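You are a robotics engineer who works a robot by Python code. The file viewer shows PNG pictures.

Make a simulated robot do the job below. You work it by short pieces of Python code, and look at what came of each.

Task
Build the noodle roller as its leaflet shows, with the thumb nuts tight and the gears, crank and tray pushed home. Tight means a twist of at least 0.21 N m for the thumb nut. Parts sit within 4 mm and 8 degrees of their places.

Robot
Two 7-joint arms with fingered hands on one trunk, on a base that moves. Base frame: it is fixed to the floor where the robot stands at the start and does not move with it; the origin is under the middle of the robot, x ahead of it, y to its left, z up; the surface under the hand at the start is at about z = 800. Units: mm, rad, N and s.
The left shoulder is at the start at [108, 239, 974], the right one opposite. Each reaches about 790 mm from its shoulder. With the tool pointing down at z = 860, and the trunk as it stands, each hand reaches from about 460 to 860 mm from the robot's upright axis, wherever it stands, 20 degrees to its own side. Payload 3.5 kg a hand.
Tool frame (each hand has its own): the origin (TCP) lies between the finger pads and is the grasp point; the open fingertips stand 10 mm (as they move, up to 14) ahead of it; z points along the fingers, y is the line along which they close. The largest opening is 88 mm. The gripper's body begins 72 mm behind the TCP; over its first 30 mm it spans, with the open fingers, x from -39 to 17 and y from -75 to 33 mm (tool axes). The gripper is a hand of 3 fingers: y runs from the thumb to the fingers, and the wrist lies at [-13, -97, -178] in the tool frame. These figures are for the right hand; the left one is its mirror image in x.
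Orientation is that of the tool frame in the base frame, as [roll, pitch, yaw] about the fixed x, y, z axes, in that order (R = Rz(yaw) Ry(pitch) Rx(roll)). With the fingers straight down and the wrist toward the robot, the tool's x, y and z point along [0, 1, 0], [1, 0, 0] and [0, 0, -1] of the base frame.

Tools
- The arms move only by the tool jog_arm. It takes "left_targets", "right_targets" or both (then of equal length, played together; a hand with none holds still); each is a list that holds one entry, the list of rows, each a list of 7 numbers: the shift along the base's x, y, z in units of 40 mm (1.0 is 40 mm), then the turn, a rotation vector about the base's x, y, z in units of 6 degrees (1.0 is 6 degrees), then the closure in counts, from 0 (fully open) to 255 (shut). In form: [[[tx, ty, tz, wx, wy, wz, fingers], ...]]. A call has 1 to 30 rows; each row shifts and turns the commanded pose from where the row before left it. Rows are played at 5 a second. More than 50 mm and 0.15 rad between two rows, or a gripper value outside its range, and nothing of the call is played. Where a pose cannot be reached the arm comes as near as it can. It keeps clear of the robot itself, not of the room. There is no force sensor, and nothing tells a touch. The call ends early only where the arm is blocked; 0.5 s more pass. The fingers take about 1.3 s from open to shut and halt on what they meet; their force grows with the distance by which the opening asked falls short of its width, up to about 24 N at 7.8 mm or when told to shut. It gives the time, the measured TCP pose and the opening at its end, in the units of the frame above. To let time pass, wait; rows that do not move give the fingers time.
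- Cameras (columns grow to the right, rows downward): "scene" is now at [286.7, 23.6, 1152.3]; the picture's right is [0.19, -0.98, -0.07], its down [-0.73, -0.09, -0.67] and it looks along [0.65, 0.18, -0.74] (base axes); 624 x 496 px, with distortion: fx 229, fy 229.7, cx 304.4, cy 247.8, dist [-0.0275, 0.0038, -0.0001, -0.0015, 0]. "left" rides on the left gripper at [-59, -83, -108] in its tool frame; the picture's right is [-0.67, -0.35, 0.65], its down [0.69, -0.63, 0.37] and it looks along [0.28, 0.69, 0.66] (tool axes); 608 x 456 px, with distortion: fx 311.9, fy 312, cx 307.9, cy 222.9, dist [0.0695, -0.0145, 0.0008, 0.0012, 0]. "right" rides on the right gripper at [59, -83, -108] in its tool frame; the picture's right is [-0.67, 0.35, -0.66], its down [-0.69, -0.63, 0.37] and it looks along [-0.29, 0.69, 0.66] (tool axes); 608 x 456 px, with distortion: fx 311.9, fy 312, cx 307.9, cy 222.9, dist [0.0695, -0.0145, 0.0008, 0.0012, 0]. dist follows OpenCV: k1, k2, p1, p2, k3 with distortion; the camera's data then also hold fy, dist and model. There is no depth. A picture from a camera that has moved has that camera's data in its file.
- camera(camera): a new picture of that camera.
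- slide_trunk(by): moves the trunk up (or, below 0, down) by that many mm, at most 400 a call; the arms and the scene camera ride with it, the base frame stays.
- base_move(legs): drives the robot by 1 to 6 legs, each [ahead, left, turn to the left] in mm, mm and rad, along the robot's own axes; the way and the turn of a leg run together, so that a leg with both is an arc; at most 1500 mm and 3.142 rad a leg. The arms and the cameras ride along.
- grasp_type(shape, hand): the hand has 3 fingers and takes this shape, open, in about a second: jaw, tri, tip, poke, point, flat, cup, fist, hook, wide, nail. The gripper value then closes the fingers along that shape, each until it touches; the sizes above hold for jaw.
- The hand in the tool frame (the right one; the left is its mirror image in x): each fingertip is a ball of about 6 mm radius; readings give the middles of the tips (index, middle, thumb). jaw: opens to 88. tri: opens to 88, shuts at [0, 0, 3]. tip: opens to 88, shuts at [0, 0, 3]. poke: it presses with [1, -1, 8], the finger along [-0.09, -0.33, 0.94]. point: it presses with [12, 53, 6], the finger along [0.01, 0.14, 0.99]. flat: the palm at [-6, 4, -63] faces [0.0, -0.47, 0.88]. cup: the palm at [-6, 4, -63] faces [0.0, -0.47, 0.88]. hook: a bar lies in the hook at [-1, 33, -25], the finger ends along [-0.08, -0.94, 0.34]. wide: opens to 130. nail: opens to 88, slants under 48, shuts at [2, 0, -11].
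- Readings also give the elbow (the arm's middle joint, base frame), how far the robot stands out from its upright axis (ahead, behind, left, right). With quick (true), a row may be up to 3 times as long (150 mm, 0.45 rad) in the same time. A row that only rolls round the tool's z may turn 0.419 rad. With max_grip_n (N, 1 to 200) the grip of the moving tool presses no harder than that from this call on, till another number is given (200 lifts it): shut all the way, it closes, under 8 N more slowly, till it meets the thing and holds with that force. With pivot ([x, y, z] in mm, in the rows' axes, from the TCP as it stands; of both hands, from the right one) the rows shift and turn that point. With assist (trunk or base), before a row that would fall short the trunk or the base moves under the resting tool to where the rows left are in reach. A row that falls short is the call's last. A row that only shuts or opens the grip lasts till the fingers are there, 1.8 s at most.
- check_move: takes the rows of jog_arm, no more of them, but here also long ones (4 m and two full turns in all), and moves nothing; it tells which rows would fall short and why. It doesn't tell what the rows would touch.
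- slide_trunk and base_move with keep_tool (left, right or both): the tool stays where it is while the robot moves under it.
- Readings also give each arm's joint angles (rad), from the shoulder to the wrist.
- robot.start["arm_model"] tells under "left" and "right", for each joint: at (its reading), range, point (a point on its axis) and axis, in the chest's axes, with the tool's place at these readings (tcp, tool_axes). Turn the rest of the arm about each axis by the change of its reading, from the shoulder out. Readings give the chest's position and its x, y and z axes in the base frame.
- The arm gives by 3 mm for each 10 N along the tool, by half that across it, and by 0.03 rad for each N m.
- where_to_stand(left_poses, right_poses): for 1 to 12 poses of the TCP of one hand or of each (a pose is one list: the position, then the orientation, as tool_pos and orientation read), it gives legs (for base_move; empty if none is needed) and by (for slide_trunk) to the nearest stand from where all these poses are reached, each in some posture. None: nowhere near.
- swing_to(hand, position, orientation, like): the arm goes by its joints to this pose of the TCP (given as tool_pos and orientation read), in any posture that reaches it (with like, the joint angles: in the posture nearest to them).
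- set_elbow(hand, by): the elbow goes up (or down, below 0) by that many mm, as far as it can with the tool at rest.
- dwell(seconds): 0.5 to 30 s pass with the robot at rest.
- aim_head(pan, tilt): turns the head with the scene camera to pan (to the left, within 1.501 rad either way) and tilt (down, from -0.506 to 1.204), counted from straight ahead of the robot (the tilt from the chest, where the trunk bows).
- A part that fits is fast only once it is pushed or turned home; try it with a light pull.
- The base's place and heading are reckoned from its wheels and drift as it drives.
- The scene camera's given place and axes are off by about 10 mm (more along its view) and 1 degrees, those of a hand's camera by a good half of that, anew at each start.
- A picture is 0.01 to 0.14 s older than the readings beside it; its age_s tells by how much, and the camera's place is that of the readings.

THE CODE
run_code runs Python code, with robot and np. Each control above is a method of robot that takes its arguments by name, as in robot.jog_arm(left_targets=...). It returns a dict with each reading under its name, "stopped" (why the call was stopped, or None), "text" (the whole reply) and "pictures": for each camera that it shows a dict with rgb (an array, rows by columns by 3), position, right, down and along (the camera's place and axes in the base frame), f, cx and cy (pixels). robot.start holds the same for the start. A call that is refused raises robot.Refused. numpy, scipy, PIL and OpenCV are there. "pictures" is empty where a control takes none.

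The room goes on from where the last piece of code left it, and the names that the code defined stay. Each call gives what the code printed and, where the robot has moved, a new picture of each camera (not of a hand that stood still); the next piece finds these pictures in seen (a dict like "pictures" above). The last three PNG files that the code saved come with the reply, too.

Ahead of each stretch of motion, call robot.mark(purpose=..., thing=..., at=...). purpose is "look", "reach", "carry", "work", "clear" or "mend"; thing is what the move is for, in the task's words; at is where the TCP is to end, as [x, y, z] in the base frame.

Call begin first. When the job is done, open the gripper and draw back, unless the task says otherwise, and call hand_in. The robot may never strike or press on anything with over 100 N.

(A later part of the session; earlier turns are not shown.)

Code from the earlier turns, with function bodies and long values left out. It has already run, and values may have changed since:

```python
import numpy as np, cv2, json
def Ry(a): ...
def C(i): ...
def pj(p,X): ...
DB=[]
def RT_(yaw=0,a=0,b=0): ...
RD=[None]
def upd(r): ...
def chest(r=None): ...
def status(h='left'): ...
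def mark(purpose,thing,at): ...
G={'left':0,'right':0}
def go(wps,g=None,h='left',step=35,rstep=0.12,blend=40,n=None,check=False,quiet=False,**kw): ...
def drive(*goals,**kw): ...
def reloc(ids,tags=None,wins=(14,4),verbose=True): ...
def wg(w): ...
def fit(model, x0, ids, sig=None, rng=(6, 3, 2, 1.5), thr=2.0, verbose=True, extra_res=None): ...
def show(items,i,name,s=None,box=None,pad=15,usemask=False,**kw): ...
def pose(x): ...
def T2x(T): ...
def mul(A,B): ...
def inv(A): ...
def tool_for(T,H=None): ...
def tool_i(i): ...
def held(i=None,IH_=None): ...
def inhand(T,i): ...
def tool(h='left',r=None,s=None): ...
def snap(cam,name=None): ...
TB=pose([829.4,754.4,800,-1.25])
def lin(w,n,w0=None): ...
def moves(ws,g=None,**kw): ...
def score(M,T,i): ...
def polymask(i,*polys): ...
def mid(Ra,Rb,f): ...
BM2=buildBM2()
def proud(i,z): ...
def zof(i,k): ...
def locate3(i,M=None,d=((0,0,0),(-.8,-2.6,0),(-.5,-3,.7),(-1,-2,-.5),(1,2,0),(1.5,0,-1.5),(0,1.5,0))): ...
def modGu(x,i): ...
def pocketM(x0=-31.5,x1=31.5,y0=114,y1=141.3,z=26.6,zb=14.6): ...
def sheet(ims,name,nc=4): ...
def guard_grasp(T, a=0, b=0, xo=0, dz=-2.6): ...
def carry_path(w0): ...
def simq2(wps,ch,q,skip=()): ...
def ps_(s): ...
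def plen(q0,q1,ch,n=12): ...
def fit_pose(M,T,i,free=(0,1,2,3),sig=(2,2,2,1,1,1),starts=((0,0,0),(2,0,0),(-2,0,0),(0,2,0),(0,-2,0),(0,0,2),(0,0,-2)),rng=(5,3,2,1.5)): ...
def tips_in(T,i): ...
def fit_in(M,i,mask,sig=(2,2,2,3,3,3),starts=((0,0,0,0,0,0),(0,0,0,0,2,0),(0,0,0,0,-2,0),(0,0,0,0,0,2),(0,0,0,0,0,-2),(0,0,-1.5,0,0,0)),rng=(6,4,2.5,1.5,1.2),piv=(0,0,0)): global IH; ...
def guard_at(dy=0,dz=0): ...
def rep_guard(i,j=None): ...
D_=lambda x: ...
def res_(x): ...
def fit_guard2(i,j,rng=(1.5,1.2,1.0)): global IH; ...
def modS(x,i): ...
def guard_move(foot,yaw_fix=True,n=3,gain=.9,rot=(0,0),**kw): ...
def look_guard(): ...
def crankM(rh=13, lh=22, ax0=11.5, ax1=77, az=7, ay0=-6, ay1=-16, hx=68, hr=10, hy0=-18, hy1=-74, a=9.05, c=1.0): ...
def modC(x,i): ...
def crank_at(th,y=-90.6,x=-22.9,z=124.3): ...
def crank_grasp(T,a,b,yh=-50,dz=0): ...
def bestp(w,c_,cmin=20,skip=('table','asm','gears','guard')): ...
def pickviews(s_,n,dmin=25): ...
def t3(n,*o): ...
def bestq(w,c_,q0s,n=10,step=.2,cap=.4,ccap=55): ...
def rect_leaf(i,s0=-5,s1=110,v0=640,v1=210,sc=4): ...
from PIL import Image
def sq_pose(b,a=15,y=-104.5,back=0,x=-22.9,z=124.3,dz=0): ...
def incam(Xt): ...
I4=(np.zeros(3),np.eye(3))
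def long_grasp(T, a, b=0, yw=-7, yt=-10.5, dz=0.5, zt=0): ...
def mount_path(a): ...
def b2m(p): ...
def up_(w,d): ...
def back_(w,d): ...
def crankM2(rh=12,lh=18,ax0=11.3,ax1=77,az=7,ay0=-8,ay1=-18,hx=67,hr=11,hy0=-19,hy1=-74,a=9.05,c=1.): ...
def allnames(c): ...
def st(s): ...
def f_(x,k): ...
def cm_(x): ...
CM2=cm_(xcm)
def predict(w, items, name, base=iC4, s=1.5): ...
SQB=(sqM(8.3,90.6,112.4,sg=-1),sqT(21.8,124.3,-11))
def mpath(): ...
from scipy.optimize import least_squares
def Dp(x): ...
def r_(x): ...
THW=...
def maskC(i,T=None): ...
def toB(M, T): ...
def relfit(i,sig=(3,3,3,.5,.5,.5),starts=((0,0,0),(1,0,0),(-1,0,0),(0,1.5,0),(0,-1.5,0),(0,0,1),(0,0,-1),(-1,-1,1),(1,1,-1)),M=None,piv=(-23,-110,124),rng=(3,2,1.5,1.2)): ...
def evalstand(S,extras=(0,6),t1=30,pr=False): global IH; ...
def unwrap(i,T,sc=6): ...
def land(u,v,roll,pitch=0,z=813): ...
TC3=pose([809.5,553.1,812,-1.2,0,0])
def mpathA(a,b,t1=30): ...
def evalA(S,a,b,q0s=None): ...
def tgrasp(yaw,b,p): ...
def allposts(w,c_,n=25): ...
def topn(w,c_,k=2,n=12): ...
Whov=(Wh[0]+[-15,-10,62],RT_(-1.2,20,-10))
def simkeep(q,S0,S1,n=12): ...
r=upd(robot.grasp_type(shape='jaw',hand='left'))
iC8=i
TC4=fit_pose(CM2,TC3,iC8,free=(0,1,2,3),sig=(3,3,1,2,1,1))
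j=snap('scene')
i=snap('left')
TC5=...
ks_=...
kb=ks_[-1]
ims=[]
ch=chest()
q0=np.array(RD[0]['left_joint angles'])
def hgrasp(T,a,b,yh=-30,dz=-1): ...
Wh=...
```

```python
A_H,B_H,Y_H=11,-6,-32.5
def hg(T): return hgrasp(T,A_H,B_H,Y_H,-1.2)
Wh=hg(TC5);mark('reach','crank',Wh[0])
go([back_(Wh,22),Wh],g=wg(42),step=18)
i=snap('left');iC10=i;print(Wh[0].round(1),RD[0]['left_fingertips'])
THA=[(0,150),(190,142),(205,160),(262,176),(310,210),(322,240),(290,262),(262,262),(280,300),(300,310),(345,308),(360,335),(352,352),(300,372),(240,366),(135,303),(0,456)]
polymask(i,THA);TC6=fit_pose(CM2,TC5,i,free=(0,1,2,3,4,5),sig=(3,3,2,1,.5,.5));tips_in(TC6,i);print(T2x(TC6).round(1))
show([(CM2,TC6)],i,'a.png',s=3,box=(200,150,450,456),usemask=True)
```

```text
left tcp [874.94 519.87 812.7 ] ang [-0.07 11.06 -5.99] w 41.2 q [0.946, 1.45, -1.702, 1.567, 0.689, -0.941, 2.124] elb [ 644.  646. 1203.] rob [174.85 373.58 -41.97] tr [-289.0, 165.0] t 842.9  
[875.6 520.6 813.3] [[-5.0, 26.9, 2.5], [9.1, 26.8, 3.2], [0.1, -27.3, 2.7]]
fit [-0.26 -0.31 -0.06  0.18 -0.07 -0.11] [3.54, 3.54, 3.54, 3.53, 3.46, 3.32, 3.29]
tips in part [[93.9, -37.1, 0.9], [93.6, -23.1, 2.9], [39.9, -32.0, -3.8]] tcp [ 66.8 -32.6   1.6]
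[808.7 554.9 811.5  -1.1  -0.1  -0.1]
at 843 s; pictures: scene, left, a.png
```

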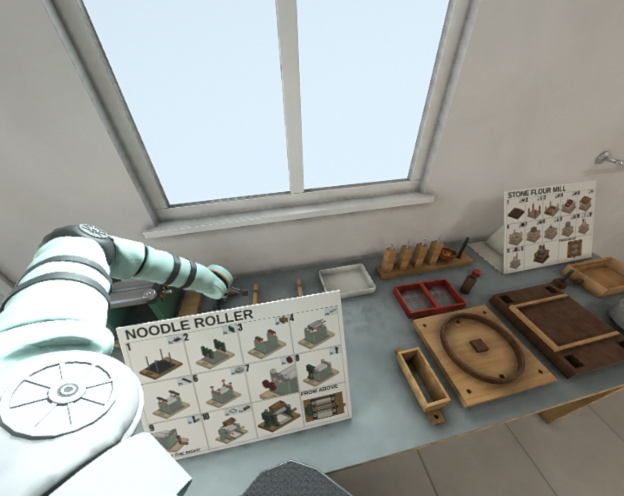

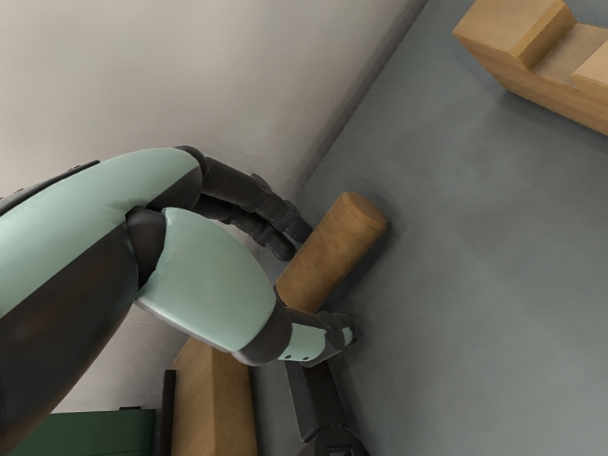

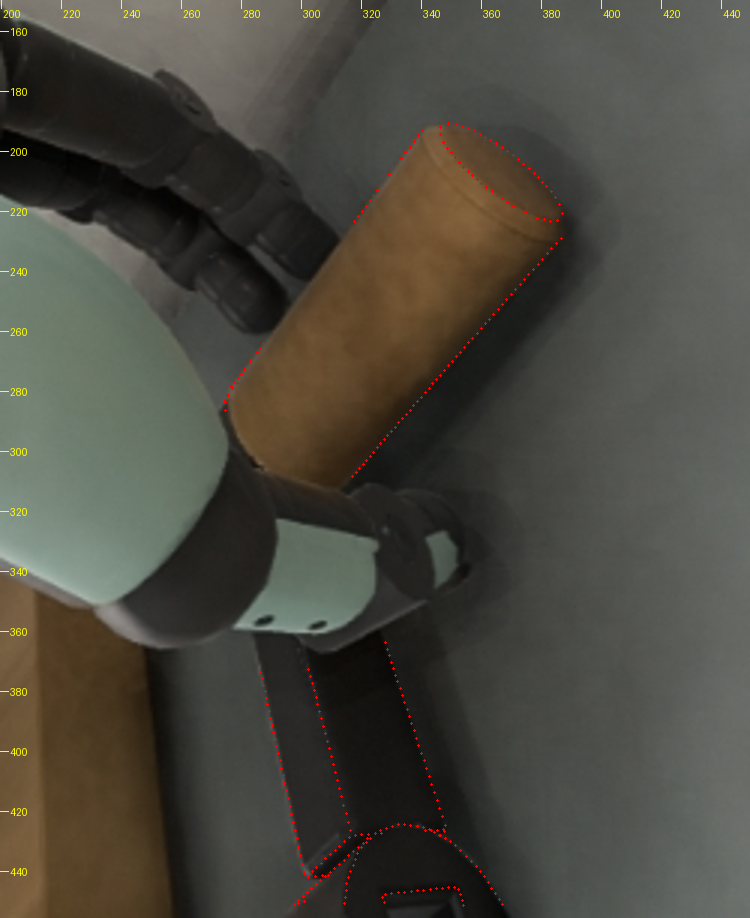

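```python
r=upd(robot.jog_arm(left_targets=[[[0,0,0,0,0,0,255],[0,0,0,0,0,0,255]]],max_grip_n=16));G['left']=255;print(r['left_width'],r['left_fingertips'])
THA=[(0,150),(190,142),(205,160),(262,176),(312,210),(325,240),(292,262),(262,262),(280,296),(340,294),(352,318),(345,335),(300,356),(240,364),(135,303),(0,456)]
i=snap('left');iC11=i;IH=inhand(TC6,i);fit_in(CM2,i,[THA],piv=(67.7,-32,0),sig=(2,2,2,2,2,2),starts=[(0,0,0,0,0,0),(-1,0,0,0,0,0)],rng=(4,3,2,1.5,1.2));IH_a0=IH
mark('carry','crank',hg(crank_at(-11,-104))[0])
go([up_(tool(),[0,0,25])],step=13)
i=snap('left');iC12=i;fit_in(CM2,i,[THA],piv=(67.7,-32,0),sig=(2,2,2,4,4,4),starts=[(0,0,0,0,0,0),(0,0,0,0,-3,0),(0,0,0,0,0,-3),(0,0,0,0,-3,-3)],rng=(5,3,2,1.5,1.2));IH_a1=IH
print(RD[0]['left_width'],RD[0]['left_fingertips']);tips_in(held(i),i);print(T2x(held(i)).round(1));show([(CM2,held(i))],i,'a.png',s=3,box=(200,150,450,456))
```

```text
18.2 [[-4.5, 14.0, 3.1], [8.9, 14.5, 3.4], [0.2, -16.1, 2.0]]
score [3.5, 3.51] dx [-0.37  0.37 -0.51  0.7   0.35 -0.69]
left tcp [875.33 519.79 840.4 ] ang [ 0.1  11.12 -6.11] w 18.0 q [0.981, 1.515, -1.688, 1.639, 0.74, -0.97, 2.08] elb [ 640.  654. 1220.] rob [174.85 373.58 -41.97] tr [-289.0, 165.0] t 845.4  
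score [4.04, 4.31, 4.31, 3.89] dx [-1.56 -0.64  1.09 -1.44 -0.61 -1.73]
18.0 [[-5.9, 14.2, 3.6], [8.9, 14.5, 3.4], [0.2, -16.1, 2.0]]
tips in part [[83.5, -37.0, -2.9], [83.3, -22.7, 0.8], [53.0, -31.7, -2.9]] tcp [ 68.9 -32.3   0.6]
[807.5 557.  835.5  -1.8  -0.5  -2.5]
at 845 s; pictures: scene, left, a.png
```

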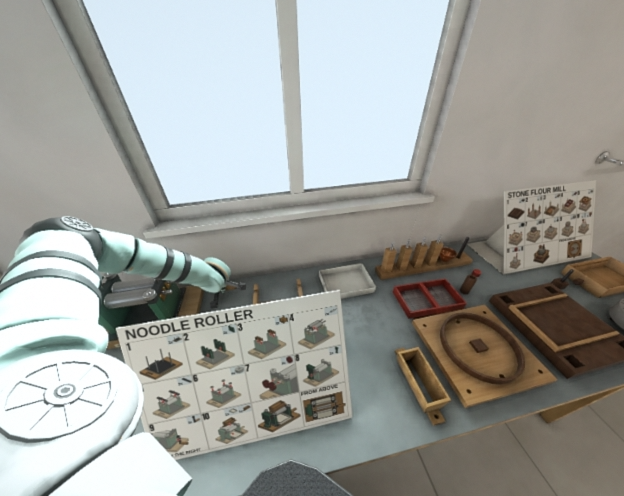

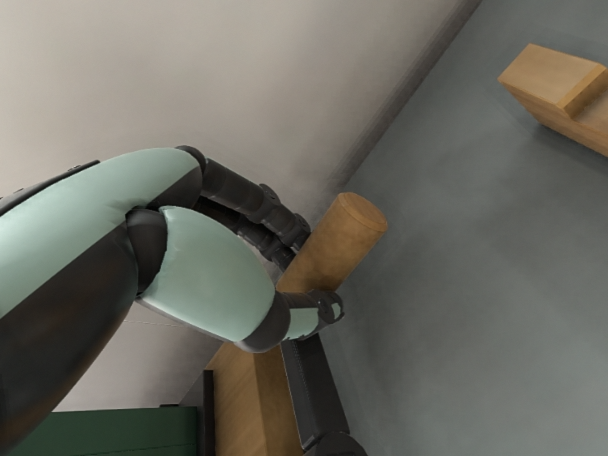

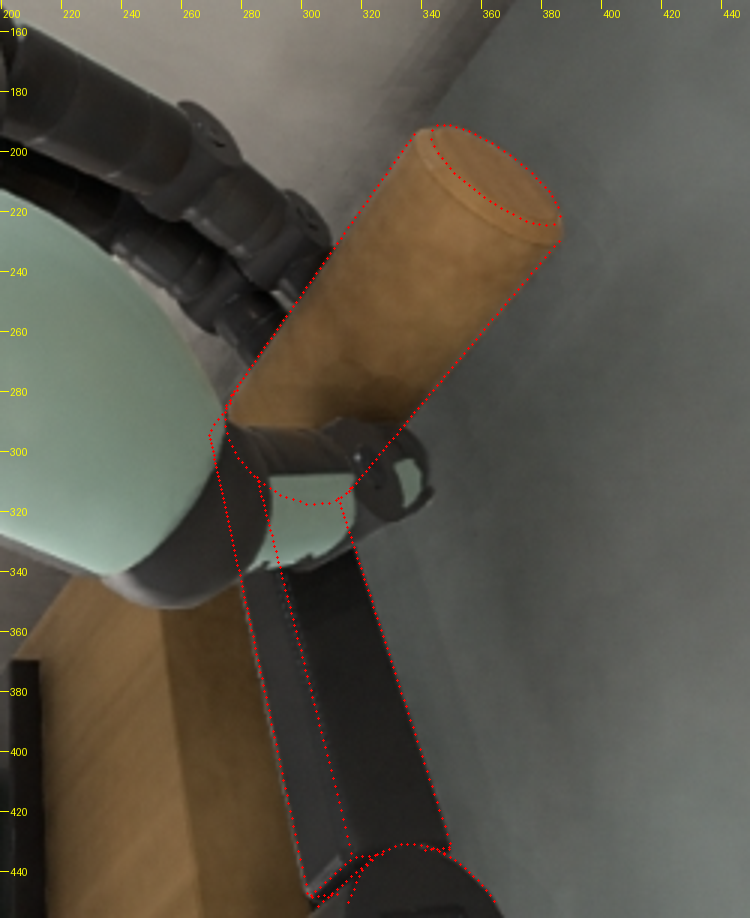

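```python
ch=chest();q0=np.array(RD[0]['left_joint angles'])
w1=tool_for(crank_at(-11,-130,z=124.6));W=[(np.array([873,535,900.]),mid(tool()[1],w1[1],.6)),up_(w1,[0,-18,-4]),w1]
print(ps_(simq2(W,ch,q0)))
go(W,step=25)
i=snap('left');iC13=i;IH=IH_a1;fit_in(CM2,i,[THA],piv=(67.7,-32,0),sig=(2,2,2,4,4,4),starts=[(0,0,0,0,0,0),(0,0,0,0,-3,0),(0,0,0,0,0,-3),(0,0,0,0,-3,-3),(1,.5,-1,0,0,0)],rng=(5,3,2,1.5,1.2));IH_a2=IH
print(RD[0]['left_width'],RD[0]['left_fingertips']);tips_in(held(i),i);print(T2x(mul(inv(TB),held(i))).round(1));show([(CM2,held(i)),(BM2,TB)],i,'a.png',s=3,box=(130,150,550,456))
```

```text
err 0.1 mar 0.61 j4 tv 0.4 {'wall': 51, 'sill': 52, 'table': 34, 'asm': 55} q [0.99, 1.84, -1.67, 1.9, 0.58, -1.05, 2.18] elb [591.0, 713.0, 1284.0]
left tcp [869.42 588.32 938.8 ] ang [  2.79  13.06 -16.76] w 18.0 q [0.96, 1.855, -1.632, 1.92, 0.588, -1.052, 2.166] elb [ 592.  716. 1287.] rob [174.85 373.58 -41.97] tr [-289.0, 165.0] t 847.3  
score [4.83, 4.83, 4.84, 4.45, 4.84] dx [-0.22  0.21  0.1   1.41  0.93  0.91]
18.0 [[-5.9, 14.2, 3.6], [8.9, 14.5, 3.4], [0.2, -16.1, 2.0]]
tips in part [[83.6, -37.7, -2.7], [83.8, -23.3, 0.8], [53.3, -31.7, -3.2]] tcp [ 69.1 -32.5   0.5]
[ -24.6 -132.9  127.8    1.1   -9.9    0.6]
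at 847 s; pictures: scene, left, a.png
```

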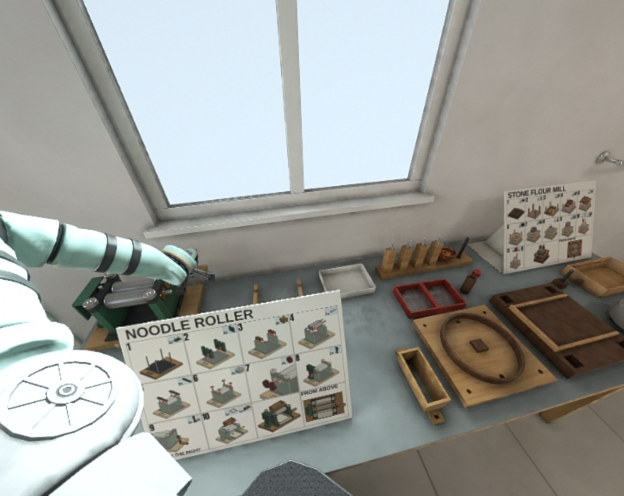

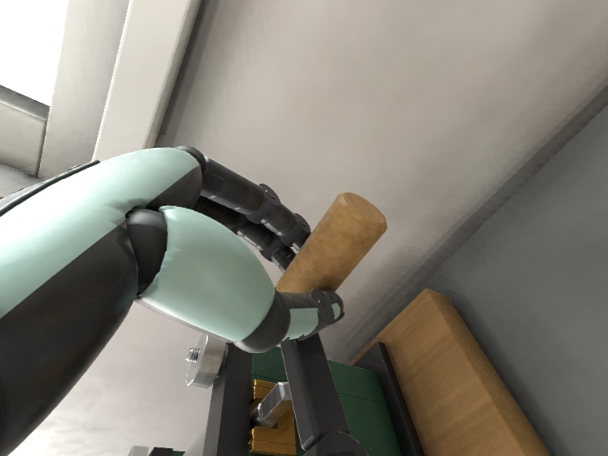

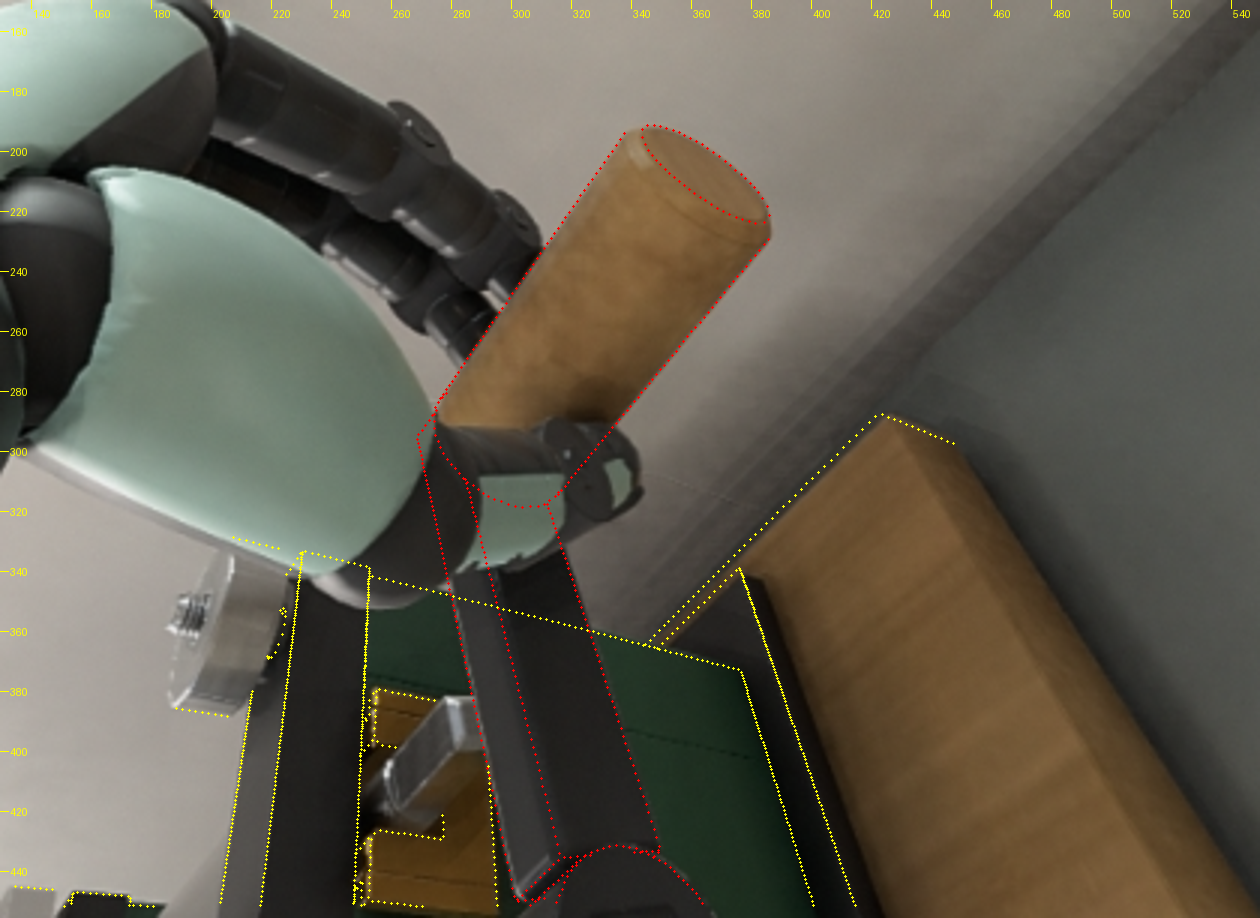

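```python
THW_w=THW;THW=THA
Pv=(np.array([0,-9,0.]),np.eye(3))
def Dh(x): return mul(mul(Pv,pose(x)),inv(Pv))
for k in(iC12,iC13): polymask(k,THA)
outs=[]
for d in([0]*6,[.5,1,-.5,0,0,0],[-.5,-1,.5,0,0,0],[0,0,0,-1,-1,-1],[1,2,-1,0,0,0]):
    x=fit(lambda x,k:(CM2,held(k,mul(IH_a2,Dh(x)))),np.array(d,float),[iC12,iC13],rng=(3,2,1.5,1.2),verbose=False,extra_res=lambda x:x/np.array([3,3,3,3,3,3]));sc=[score(CM2,held(k,mul(IH_a2,Dh(x))),k) for k in(iC12,iC13)];print(x.round(2),np.round(sc,2));outs.append((sum(sc),x))
for nm,H in(('a0',IH_a0),('a1',IH_a1),('a2',IH_a2),('joint',mul(IH_a2,Dh(max(outs,key=lambda a:a[0])[1])))): print(nm,T2x(mul(inv(IH_a2),H)).round(2))
IH=IH_a3=H
maskC(i);locate3(i,d=((0,0,0),(-1,0,0),(-2,0,0),(0,2,0),(0,-2,0),(0,0,2),(0,0,-2),(-1,2,-1),(1,-2,1)))
Tb=relfit(i,piv=(0,-110,124));Dq=mul(Tb,inv(TB))
show([(BM2,Tb),(SQB[0],mul(Dq,SQB[1]))],i,'a.png',s=4,box=(130,270,550,456),usemask=True)
Tq=fit_pose(SQB[0],mul(Dq,SQB[1]),i,free=(0,1,2,4),sig=(1,1,1,1,5,1),starts=((0,0,0),(0,1,0),(0,-1,0)),rng=(2,1.5,1))
print('rear square',T2x(mul(inv(Tb),Tq)).round(2),'hub',T2x(mul(inv(Tb),held(i))).round(2),'by locate',T2x(mul(inv(TB),held(i))).round(2))
```

```text
[ 0.76  1.35 -1.53 -1.21 -0.85 -0.91] [4.29 4.59]
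[ 0.71  1.3  -1.43 -1.17 -0.8  -0.89] [4.26 4.56]
[ 0.79  1.37 -1.57 -1.2  -0.88 -0.89] [4.31 4.59]
[ 0.66  1.21 -1.34 -1.09 -0.75 -0.84] [4.25 4.56]
[ 0.7   1.28 -1.42 -1.16 -0.8  -0.89] [4.26 4.56]
a0 [ 1.74  0.37 -1.13  0.06 -0.36  0.83]
a1 [ 1.03  1.42 -1.72 -1.39 -0.95 -0.89]
a2 [0. 0. 0. 0. 0. 0.]
joint [ 0.98  1.36 -1.71 -1.2  -0.88 -0.89]
locate2 [(4.48, [-0.44, 0.73, 0.7, -0.02, 0.09, -0.05]), (4.48, [-0.44, 0.71, 0.7, -0.03, 0.1, -0.04]), (4.48, [-0.42, 0.71, 0.66, -0.04, 0.11, -0.02])]
4.6 [-0.31 -0.36  0.19  0.11  0.55  0.32]
4.6 [-0.3  -0.35  0.18  0.11  0.55  0.33]
4.6 [-0.32 -0.38  0.19  0.11  0.55  0.33]
4.6 [-0.31 -0.36  0.19  0.11  0.55  0.32]
fit [ 0.1  -0.12  0.19 -2.21] [6.08, 6.08, 6.08]
rear square [ 21.87  -0.12 124.51   0.   -13.21  -0.  ] hub [ -22.93 -130.17  125.61   -0.17  -11.23   -0.51] by locate [ -23.19 -130.57  125.91   -0.12  -10.68   -0.19]
at 847 s; pictures: a.png
```

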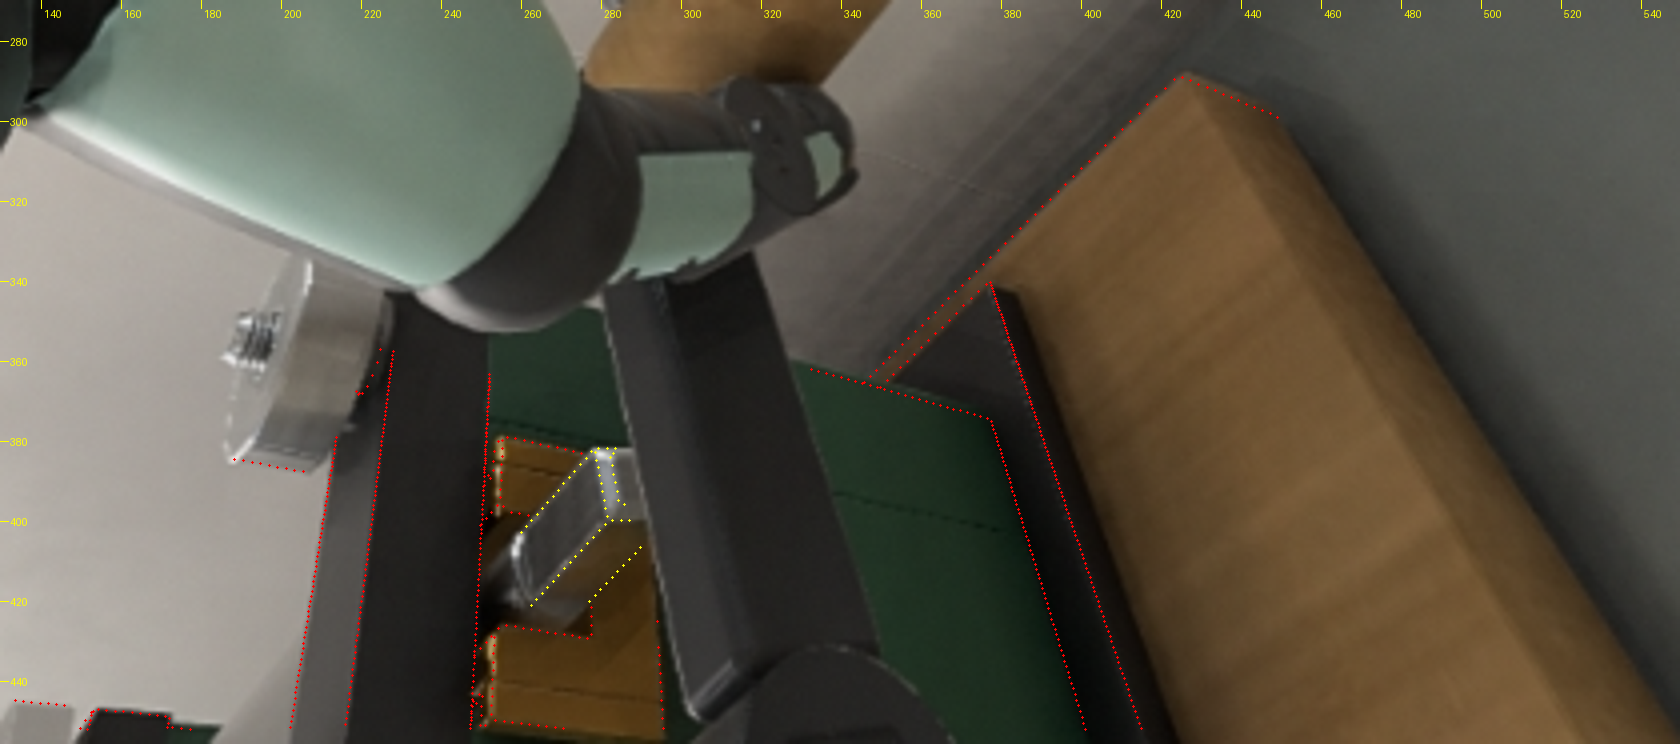

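```python
def cr_at(Tb,th,y,x=-22.9,z=124.55): return mul(Tb,pose([x,y,z,0,th,0]))
def measureC(name='a.png',refit=True,M=None):
    global IH,Tb_
    i=snap('left');IH0=IH
    if refit:
        polymask(i,THA);x=fit(lambda x,k:(CM2,held(k,mul(IH0,Dh(x)))),np.zeros(6),[i],rng=(4,3,2,1.5,1.2),verbose=False,extra_res=lambda x:x/np.array([.7,.7,.7,1,1,1]));IH=mul(IH0,Dh(x));print('in hand',x.round(2),round(score(CM2,held(i),i),2),'total',T2x(mul(inv(IH_a3),IH)).round(2))
    maskC(i);locate3(i,d=((0,0,0),(-.5,.7,.7),(-1.5,0,0),(0,2,0),(0,-2,0),(0,0,2),(0,0,-2)));Tb_=relfit(i,piv=(0,-110,124),starts=((0,0,0),(-.5,-1,.5),(.5,1,-.5)))
    print('hub',T2x(mul(inv(Tb_),held(i))).round(2),RD[0]['left_width'],RD[0]['left_fingertips'])
    Dq=mul(Tb_,inv(TB));show([(BM2,Tb_),(SQB[0],mul(Dq,SQB[1])),(CM2,held(i))],i,name,s=3,box=(130,170,600,456))
    return i
go([tool_for(cr_at(Tb,-11.3,-122)),tool_for(cr_at(Tb,-11.3,-114.6))],step=8)
i=measureC()
```

```text
left tcp [870.52 604.94 935.4 ] ang [  3.42  13.35 -17.34] w 17.9 q [0.935, 1.868, -1.642, 1.906, 0.545, -1.025, 2.189] elb [ 586.  717. 1288.] rob [174.85 373.58 -41.97] tr [-289.0, 165.0] t 848.1  
in hand [ 0.49 -1.16 -1.08  0.77  0.25 -1.03] 4.2 total [ 0.37 -1.16 -1.24  0.77  0.25 -1.03]
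locate2 [(4.73, [-1.24, -0.04, 0.44, -0.0, 0.18, 0.13]), (4.71, [-1.28, -0.19, 0.85, 0.01, 0.11, 0.03]), (4.71, [-1.29, -0.2, 0.86, 0.01, 0.12, 0.03])]
4.74 [-0.5  -0.08 -0.02 -0.07 -0.27 -0.03]
4.74 [-0.51 -0.09 -0.02 -0.08 -0.28 -0.03]
4.74 [-0.51 -0.09 -0.02 -0.08 -0.28 -0.03]
hub [ -22.08 -116.48  122.03    1.04  -10.46   -0.88] 17.9 [[-5.9, 14.2, 3.6], [8.7, 14.2, 2.9], [-1.1, -16.2, 2.7]]
at 848 s; pictures: scene, left, a.png
```

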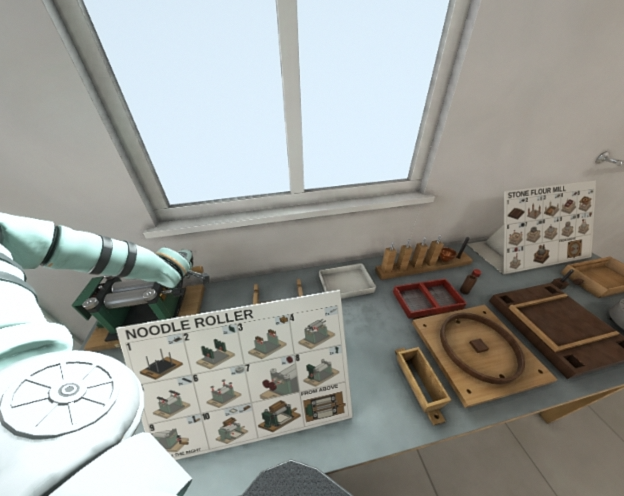

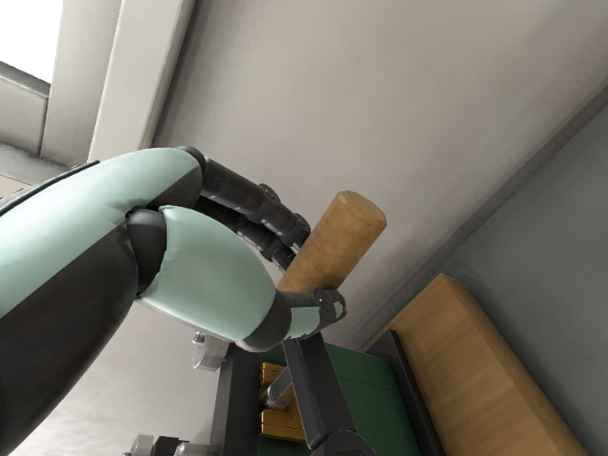

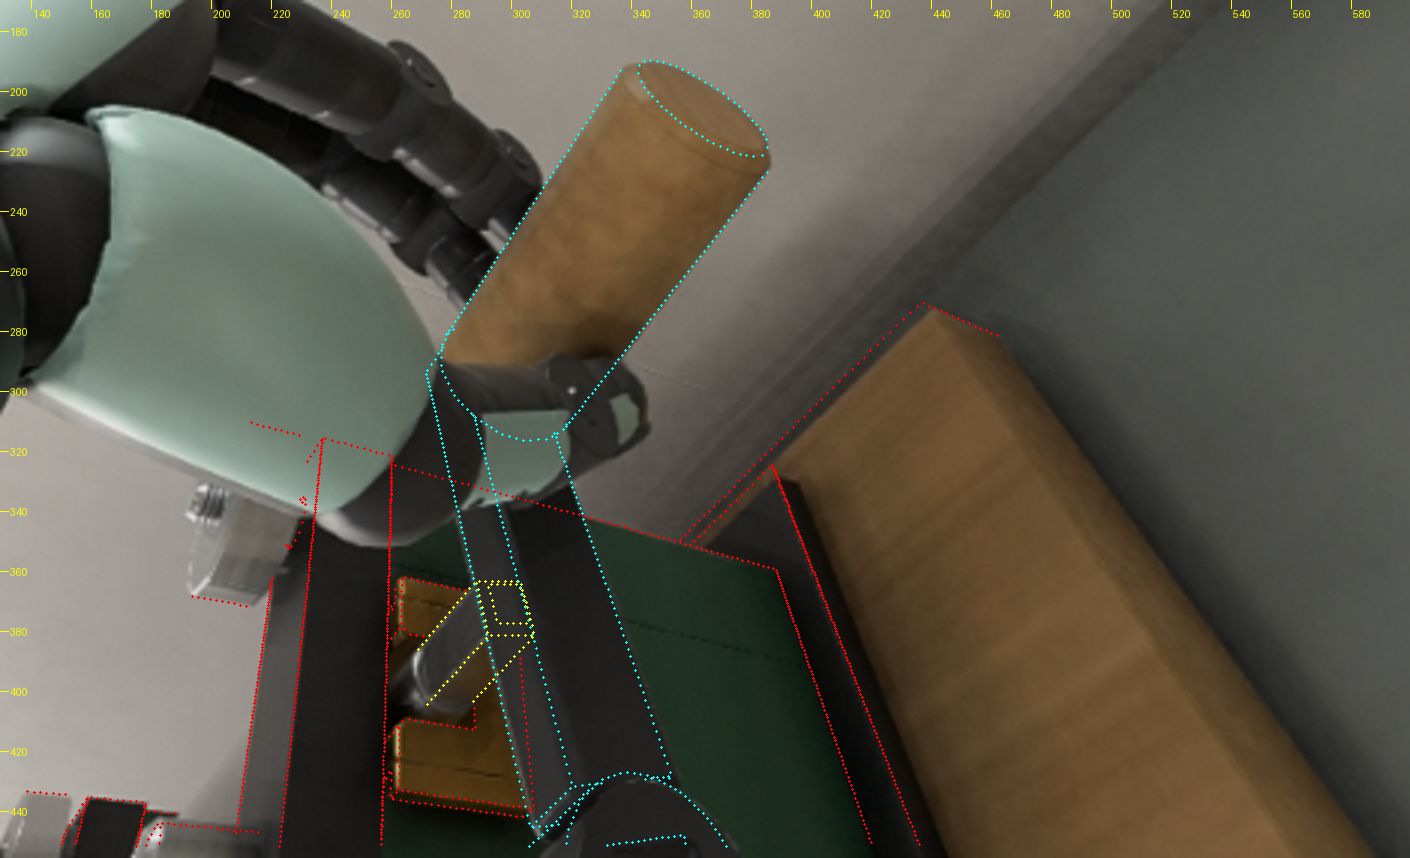

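```python
iC14=i
def crop(k,box,s,gam=.6):
    a=DB[k]['rgb'][box[1]:box[3],box[0]:box[2]].astype(np.float32)/255;return (np.clip(cv2.resize(a,None,fx=s,fy=s,interpolation=cv2.INTER_CUBIC),0,1)**gam*255).astype(np.uint8)
bx=(250,180,400,456)
A_,B_=crop(iC13,bx,4),crop(iC14,bx,4);M_=np.dstack([A_.mean(2),B_.mean(2),B_.mean(2)]).astype(np.uint8)
Image.fromarray(np.hstack([A_,B_,M_])).save('a.png')
for k in(iC13,iC14): print(DB[k]['rd']['left_tool_pos'],DB[k]['rd']['left_orientation'],DB[k]['rd']['time_s'])
```

```text
[727.6, 757.8, 938.8] [2.849, -0.228, 1.824] 847.3
[725.3, 774.3, 935.4] [2.839, -0.233, 1.835] 848.1
at 848 s; pictures: a.png
```

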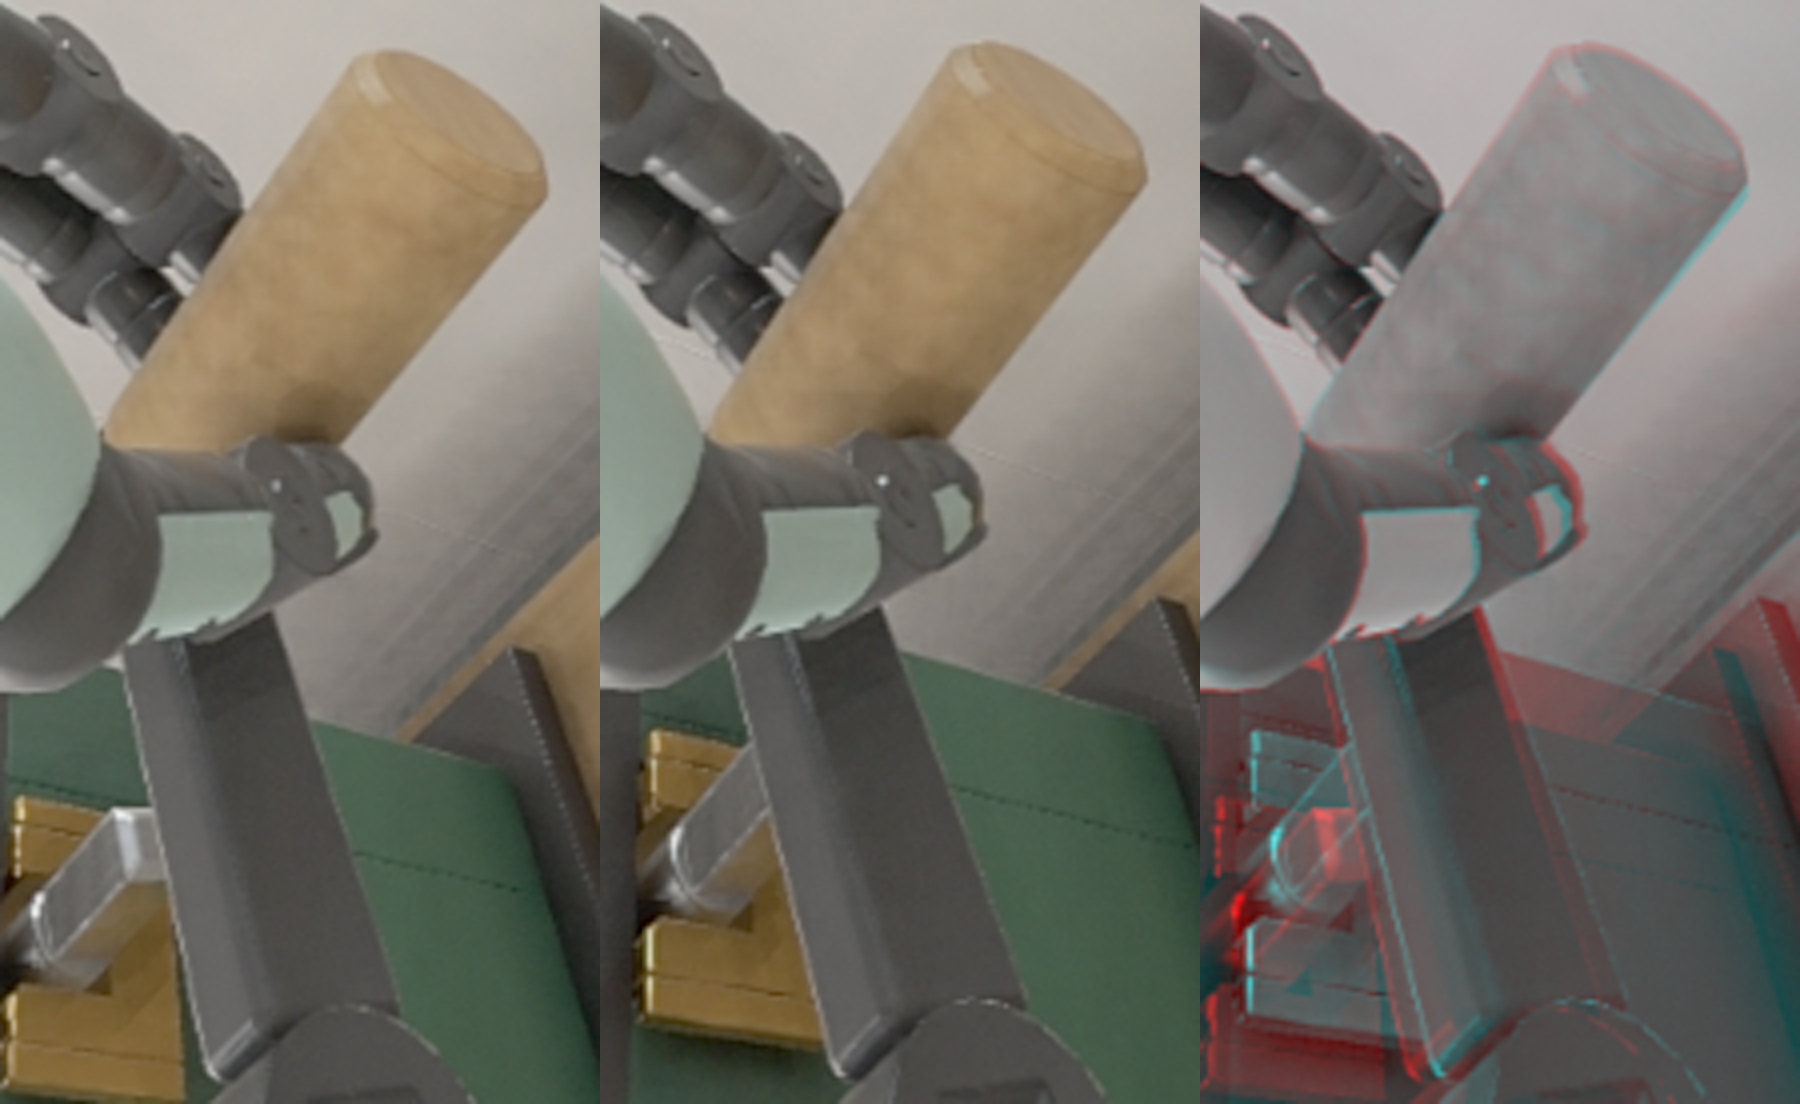

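```python
from scipy.ndimage import map_coordinates,gaussian_filter
def surf_pts():
    P=[];N=[];G_=[]
    for y in np.arange(-73,-22,.6):
        for t in np.radians(np.arange(0,360,3.)): P.append([67.7+11.92*np.cos(t),y,11.92*np.sin(t)]);N.append([np.cos(t),0,np.sin(t)]);G_.append(0)
    for r in np.arange(.5,11.9,.5):
        for t in np.linspace(0,6.283,int(r*10)+3): P.append([67.7+r*np.cos(t),-74.7+max(0,r-10.4),r*np.sin(t)]);N.append([0,-1,0]);G_.append(0)
    for x_ in np.arange(11.3,60,.5):
        for y in np.arange(-17.3,-7.6,.4): P.append([x_,y,7.15]);N.append([0,0,1]);G_.append(1)
        for z in np.arange(-7.1,7.15,.4): P.append([x_,-17.35,z]);N.append([0,-1,0]);G_.append(1)
    for r in np.arange(4,12.05,.3):
        for t in np.linspace(0,6.283,int(r*16)): P.append([r*np.cos(t),-17.8,r*np.sin(t)]);N.append([0,-1,0]);G_.append(1)
    return np.array(P),np.array(N),np.array(G_)
SP_,SN_,SG_=surf_pts()
def hp_(k,s1=.7,s2=4):
    g=np.log(DB[k]['rgb'].astype(float).mean(2)+8);return gaussian_filter(g,s1)
def track(k0,H0,k1,x0=np.zeros(6),sig=(3,3,3,3,3,3),pr=True,poly=None):
    T0=held(k0,H0);X=T0[0]+SP_@T0[1].T;d=C(k0)['position']-X;cs=(SN_@T0[1].T*d).sum(1)/np.linalg.norm(d,axis=1);U0=pj(C(k0),X)
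    m=np.zeros((456,608),np.uint8);cv2.fillPoly(m,[np.array(poly or THA,np.int32)],255);m=cv2.dilate(m,np.ones((9,9),np.uint8))
    ok=(cs>.12)&(U0[:,1]<451)&(U0[:,1]>2);ok[ok]=m[U0[ok,1].astype(int),U0[ok,0].astype(int)]==0
    P=SP_[ok];gr=SG_[ok];x=np.array(x0,float)
    for s1 in(2,1.2,.7):
        g0,g1=hp_(k0,s1),hp_(k1,s1);I0=map_coordinates(g0,[U0[ok,1],U0[ok,0]],order=1)
        Bs=np.c_[[(gr==c)*f for c in(0,1) for f in(np.ones(len(P)),P[:,0]/50,P[:,1]/50,P[:,2]/10)]].T;Q_,_=np.linalg.qr(Bs)
        def r_(x):
            T=held(k1,mul(H0,Dh(x)));U=pj(C(k1),T[0]+P@T[1].T);e=map_coordinates(g1,[U[:,1],U[:,0]],order=1,mode='nearest')-I0;e-=Q_@(Q_.T@e);return np.r_[e/.03,x/np.array(sig)*3]
        s=least_squares(r_,x,loss='soft_l1',diff_step=None,x_scale=1,method='trf',jac=lambda x:np.stack([(r_(x+.03*e)-r_(x-.03*e))/.06 for e in np.eye(6)],1));x=s.x
    if pr: print('track',x.round(2),'rms',round(float(np.sqrt(np.mean(s.fun**2))),2),'sd',(np.sqrt(np.diag(np.linalg.inv(s.jac.T@s.jac)))*3).round(2))
    return mul(H0,Dh(x))
track(iC13,IH_a3,iC12);H14=track(iC13,IH_a3,iC14);track(iC13,IH_a3,iC14,x0=[0,-2.2,-.5,1.8,0,0]);track(iC13,IH_a3,iC11,x0=[.7,-1,.6,1.2,.5,1.7])
print('hub',T2x(mul(inv(Tb_),held(iC14,H14))).round(2))
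```

```text
track [ 0.31  1.04 -0.77 -0.62 -0.67  0.48] rms 2.06 sd [0.09 0.19 0.15 0.26 0.19 0.16]
track [-0.6  -2.26 -1.4   1.41 -0.69 -0.68] rms 0.96 sd [0.06 0.12 0.1  0.12 0.09 0.11]
track [-0.6  -2.26 -1.4   1.41 -0.69 -0.68] rms 0.96 sd [0.06 0.12 0.1  0.12 0.09 0.11]
track [-0.28 -1.16 -0.12  0.77 -0.5   0.25] rms 2.77 sd [0.07 0.16 0.12 0.19 0.12 0.15]
hub [ -23.18 -117.59  121.54    1.69  -11.39   -0.66]
at 848 s; pictures: none, as the robot has not moved
```

```python
IH=mul(IH_a3,Dh([-.2,-1.9,-1.25,1.3,-.4,-.75]));print(T2x(mul(inv(Tb_),held(iC14))).round(2))
def measureC(name='a.png',ref=None):
    global IH,Tb_
    i=snap('left');IH=track(iC13,IH_a3,i,x0=xprev())
    maskC(i);locate3(i,d=((0,0,0),(-.5,.7,.7),(-1.5,0,0),(0,2,0),(0,-2,0),(0,0,2),(0,0,-2)));Tb_=relfit(i,piv=(0,-110,124),starts=((0,0,0),(.5,1,-.5)))
    print('hub',T2x(mul(inv(Tb_),held(i))).round(2),'rigid',T2x(mul(inv(Tb_),held(i,IH_a3))).round(2),RD[0]['left_width'],RD[0]['left_fingertips'])
    Dq=mul(Tb_,inv(TB));show([(BM2,Tb_),(SQB[0],mul(Dq,SQB[1])),(CM2,held(i))],i,name,s=3,box=(130,170,600,456))
    return i
def xprev(): return T2x(mul(mul(inv(Pv),mul(inv(IH_a3),IH)),Pv))
Tn=mul(inv(Tb_),held(iC14));w=tool_for(cr_at(Tb_,-11.3,Tn[0][1],z=124.3));print(w[0]-tool()[0])
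moves([w]);status();i=measureC();iC15=i
```

```text
[ -22.81 -117.23  121.76    1.58  -11.11   -0.7 ]
[-0.98 -1.85  2.38]
left tcp [870.5  604.33 939.8 ] ang [  1.93  13.87 -17.45] w 17.9 q [0.934, 1.88, -1.641, 1.918, 0.525, -1.012, 2.173] elb [ 588.  720. 1287.] rob [174.85 373.58 -41.97] tr [-289.0, 165.0] t 848.8  
track [-0.7  -2.44 -1.38  1.53 -0.8  -0.59] rms 0.92 sd [0.05 0.11 0.09 0.11 0.08 0.1 ]
locate2 [(4.62, [-0.21, 1.38, 0.45, 0.02, 0.05, -0.07]), (4.62, [-0.2, 1.4, 0.46, 0.02, 0.05, -0.07]), (4.61, [-0.21, 1.41, 0.47, 0.02, 0.05, -0.07])]
4.8 [-0.14 -0.38  0.2   0.16  0.53  0.26]
4.8 [-0.15 -0.39  0.2   0.17  0.53  0.26]
hub [ -23.73 -116.82  124.06    0.13  -12.65   -0.38] rigid [ -23.06 -114.41  125.72   -1.44  -11.84    0.53] 17.9 [[-5.9, 14.2, 3.6], [8.7, 14.2, 2.9], [-1.1, -16.2, 2.7]]
at 849 s; pictures: scene, a.png
```

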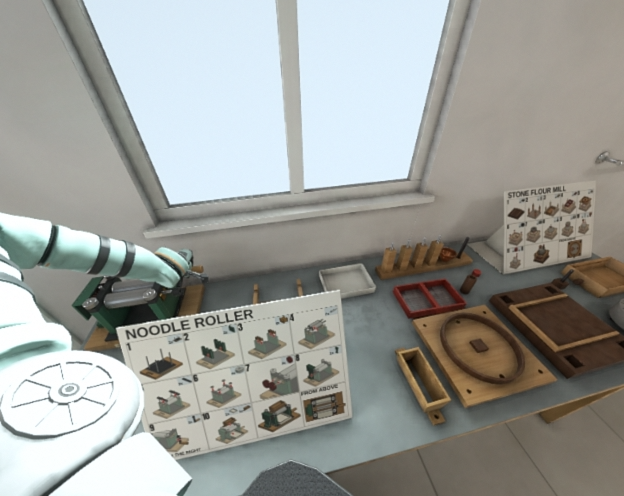

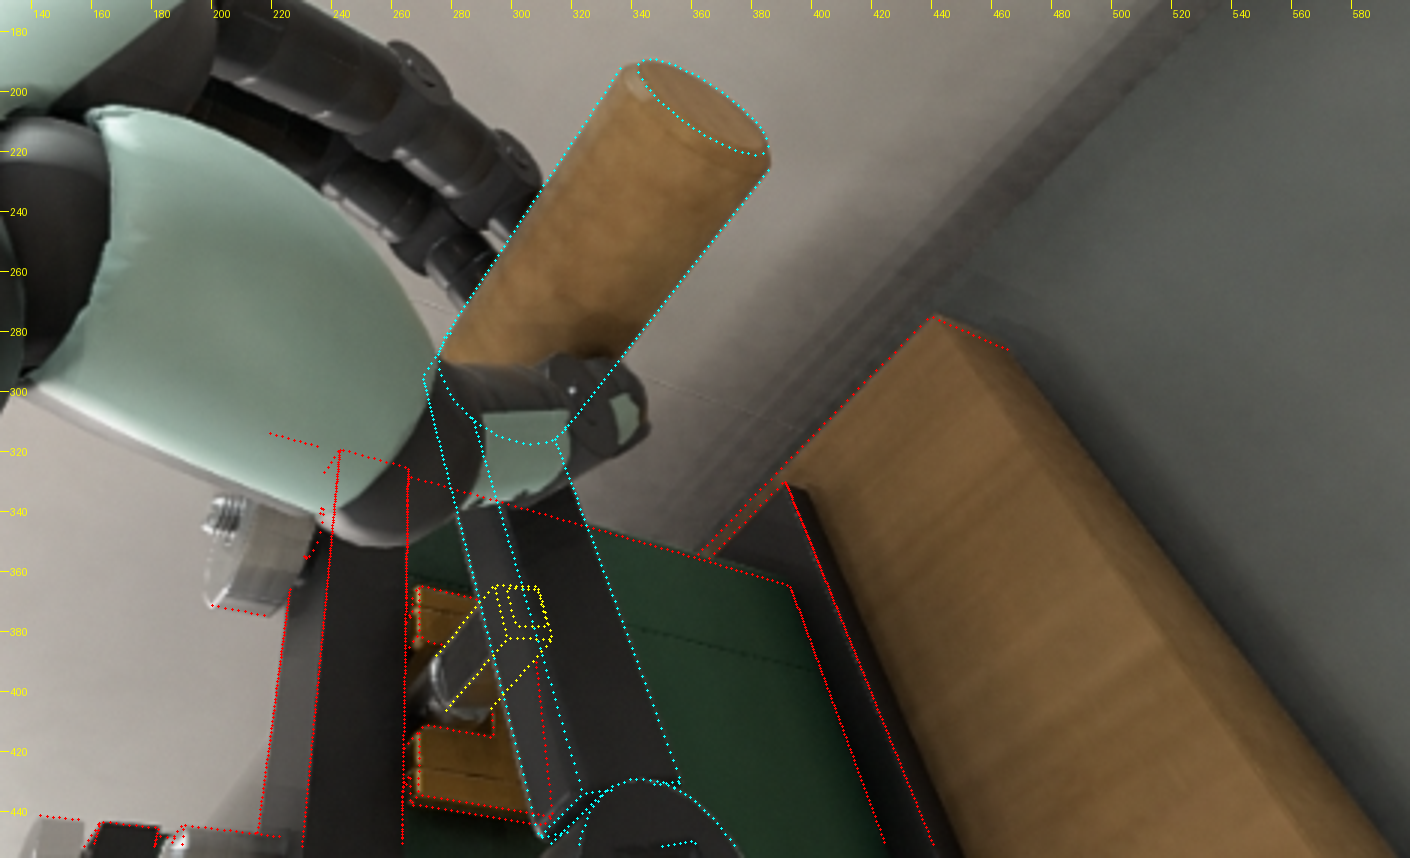

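```python
mark('work','crank',tool_for(cr_at(Tb_,27,-88.5))[0])
wa=tool_for(cr_at(Tb_,-11.8,-114,x=-23.0,z=124.3));wb=tool_for(cr_at(Tb_,-11.8,-109.3,x=-23.0,z=124.3))
moves([wa]+lin(wb,3,wa));status();i=measureC();iC16=i
```

```text
left tcp [871.09 609.63 939.7 ] ang [  1.65  14.55 -16.54] w 18.0 q [0.934, 1.881, -1.641, 1.901, 0.538, -0.988, 2.136] elb [ 586.  721. 1292.] rob [174.85 373.58 -41.97] tr [-289.0, 165.0] t 849.8  
track [-0.63 -1.84 -1.22  1.11 -0.7  -0.58] rms 0.85 sd [0.05 0.11 0.09 0.11 0.08 0.1 ]
locate2 [(4.74, [-0.33, 1.36, -0.06, 0.02, 0.02, -0.1]), (4.74, [-0.31, 1.38, -0.07, 0.02, 0.02, -0.1]), (4.74, [-0.32, 1.37, -0.05, 0.02, 0.03, -0.1])]
4.87 [-0.15 -0.35  0.22  0.2   0.62  0.25]
4.87 [-0.14 -0.34  0.22  0.2   0.62  0.25]
hub [ -21.96 -110.41  124.56   -0.55  -11.7     0.29] rigid [ -21.38 -108.61  126.03   -1.67  -10.98    1.08] 18.0 [[-5.9, 14.2, 3.6], [8.7, 14.2, 2.9], [-1.1, -16.2, 2.7]]
at 850 s; pictures: scene, left, a.png
```

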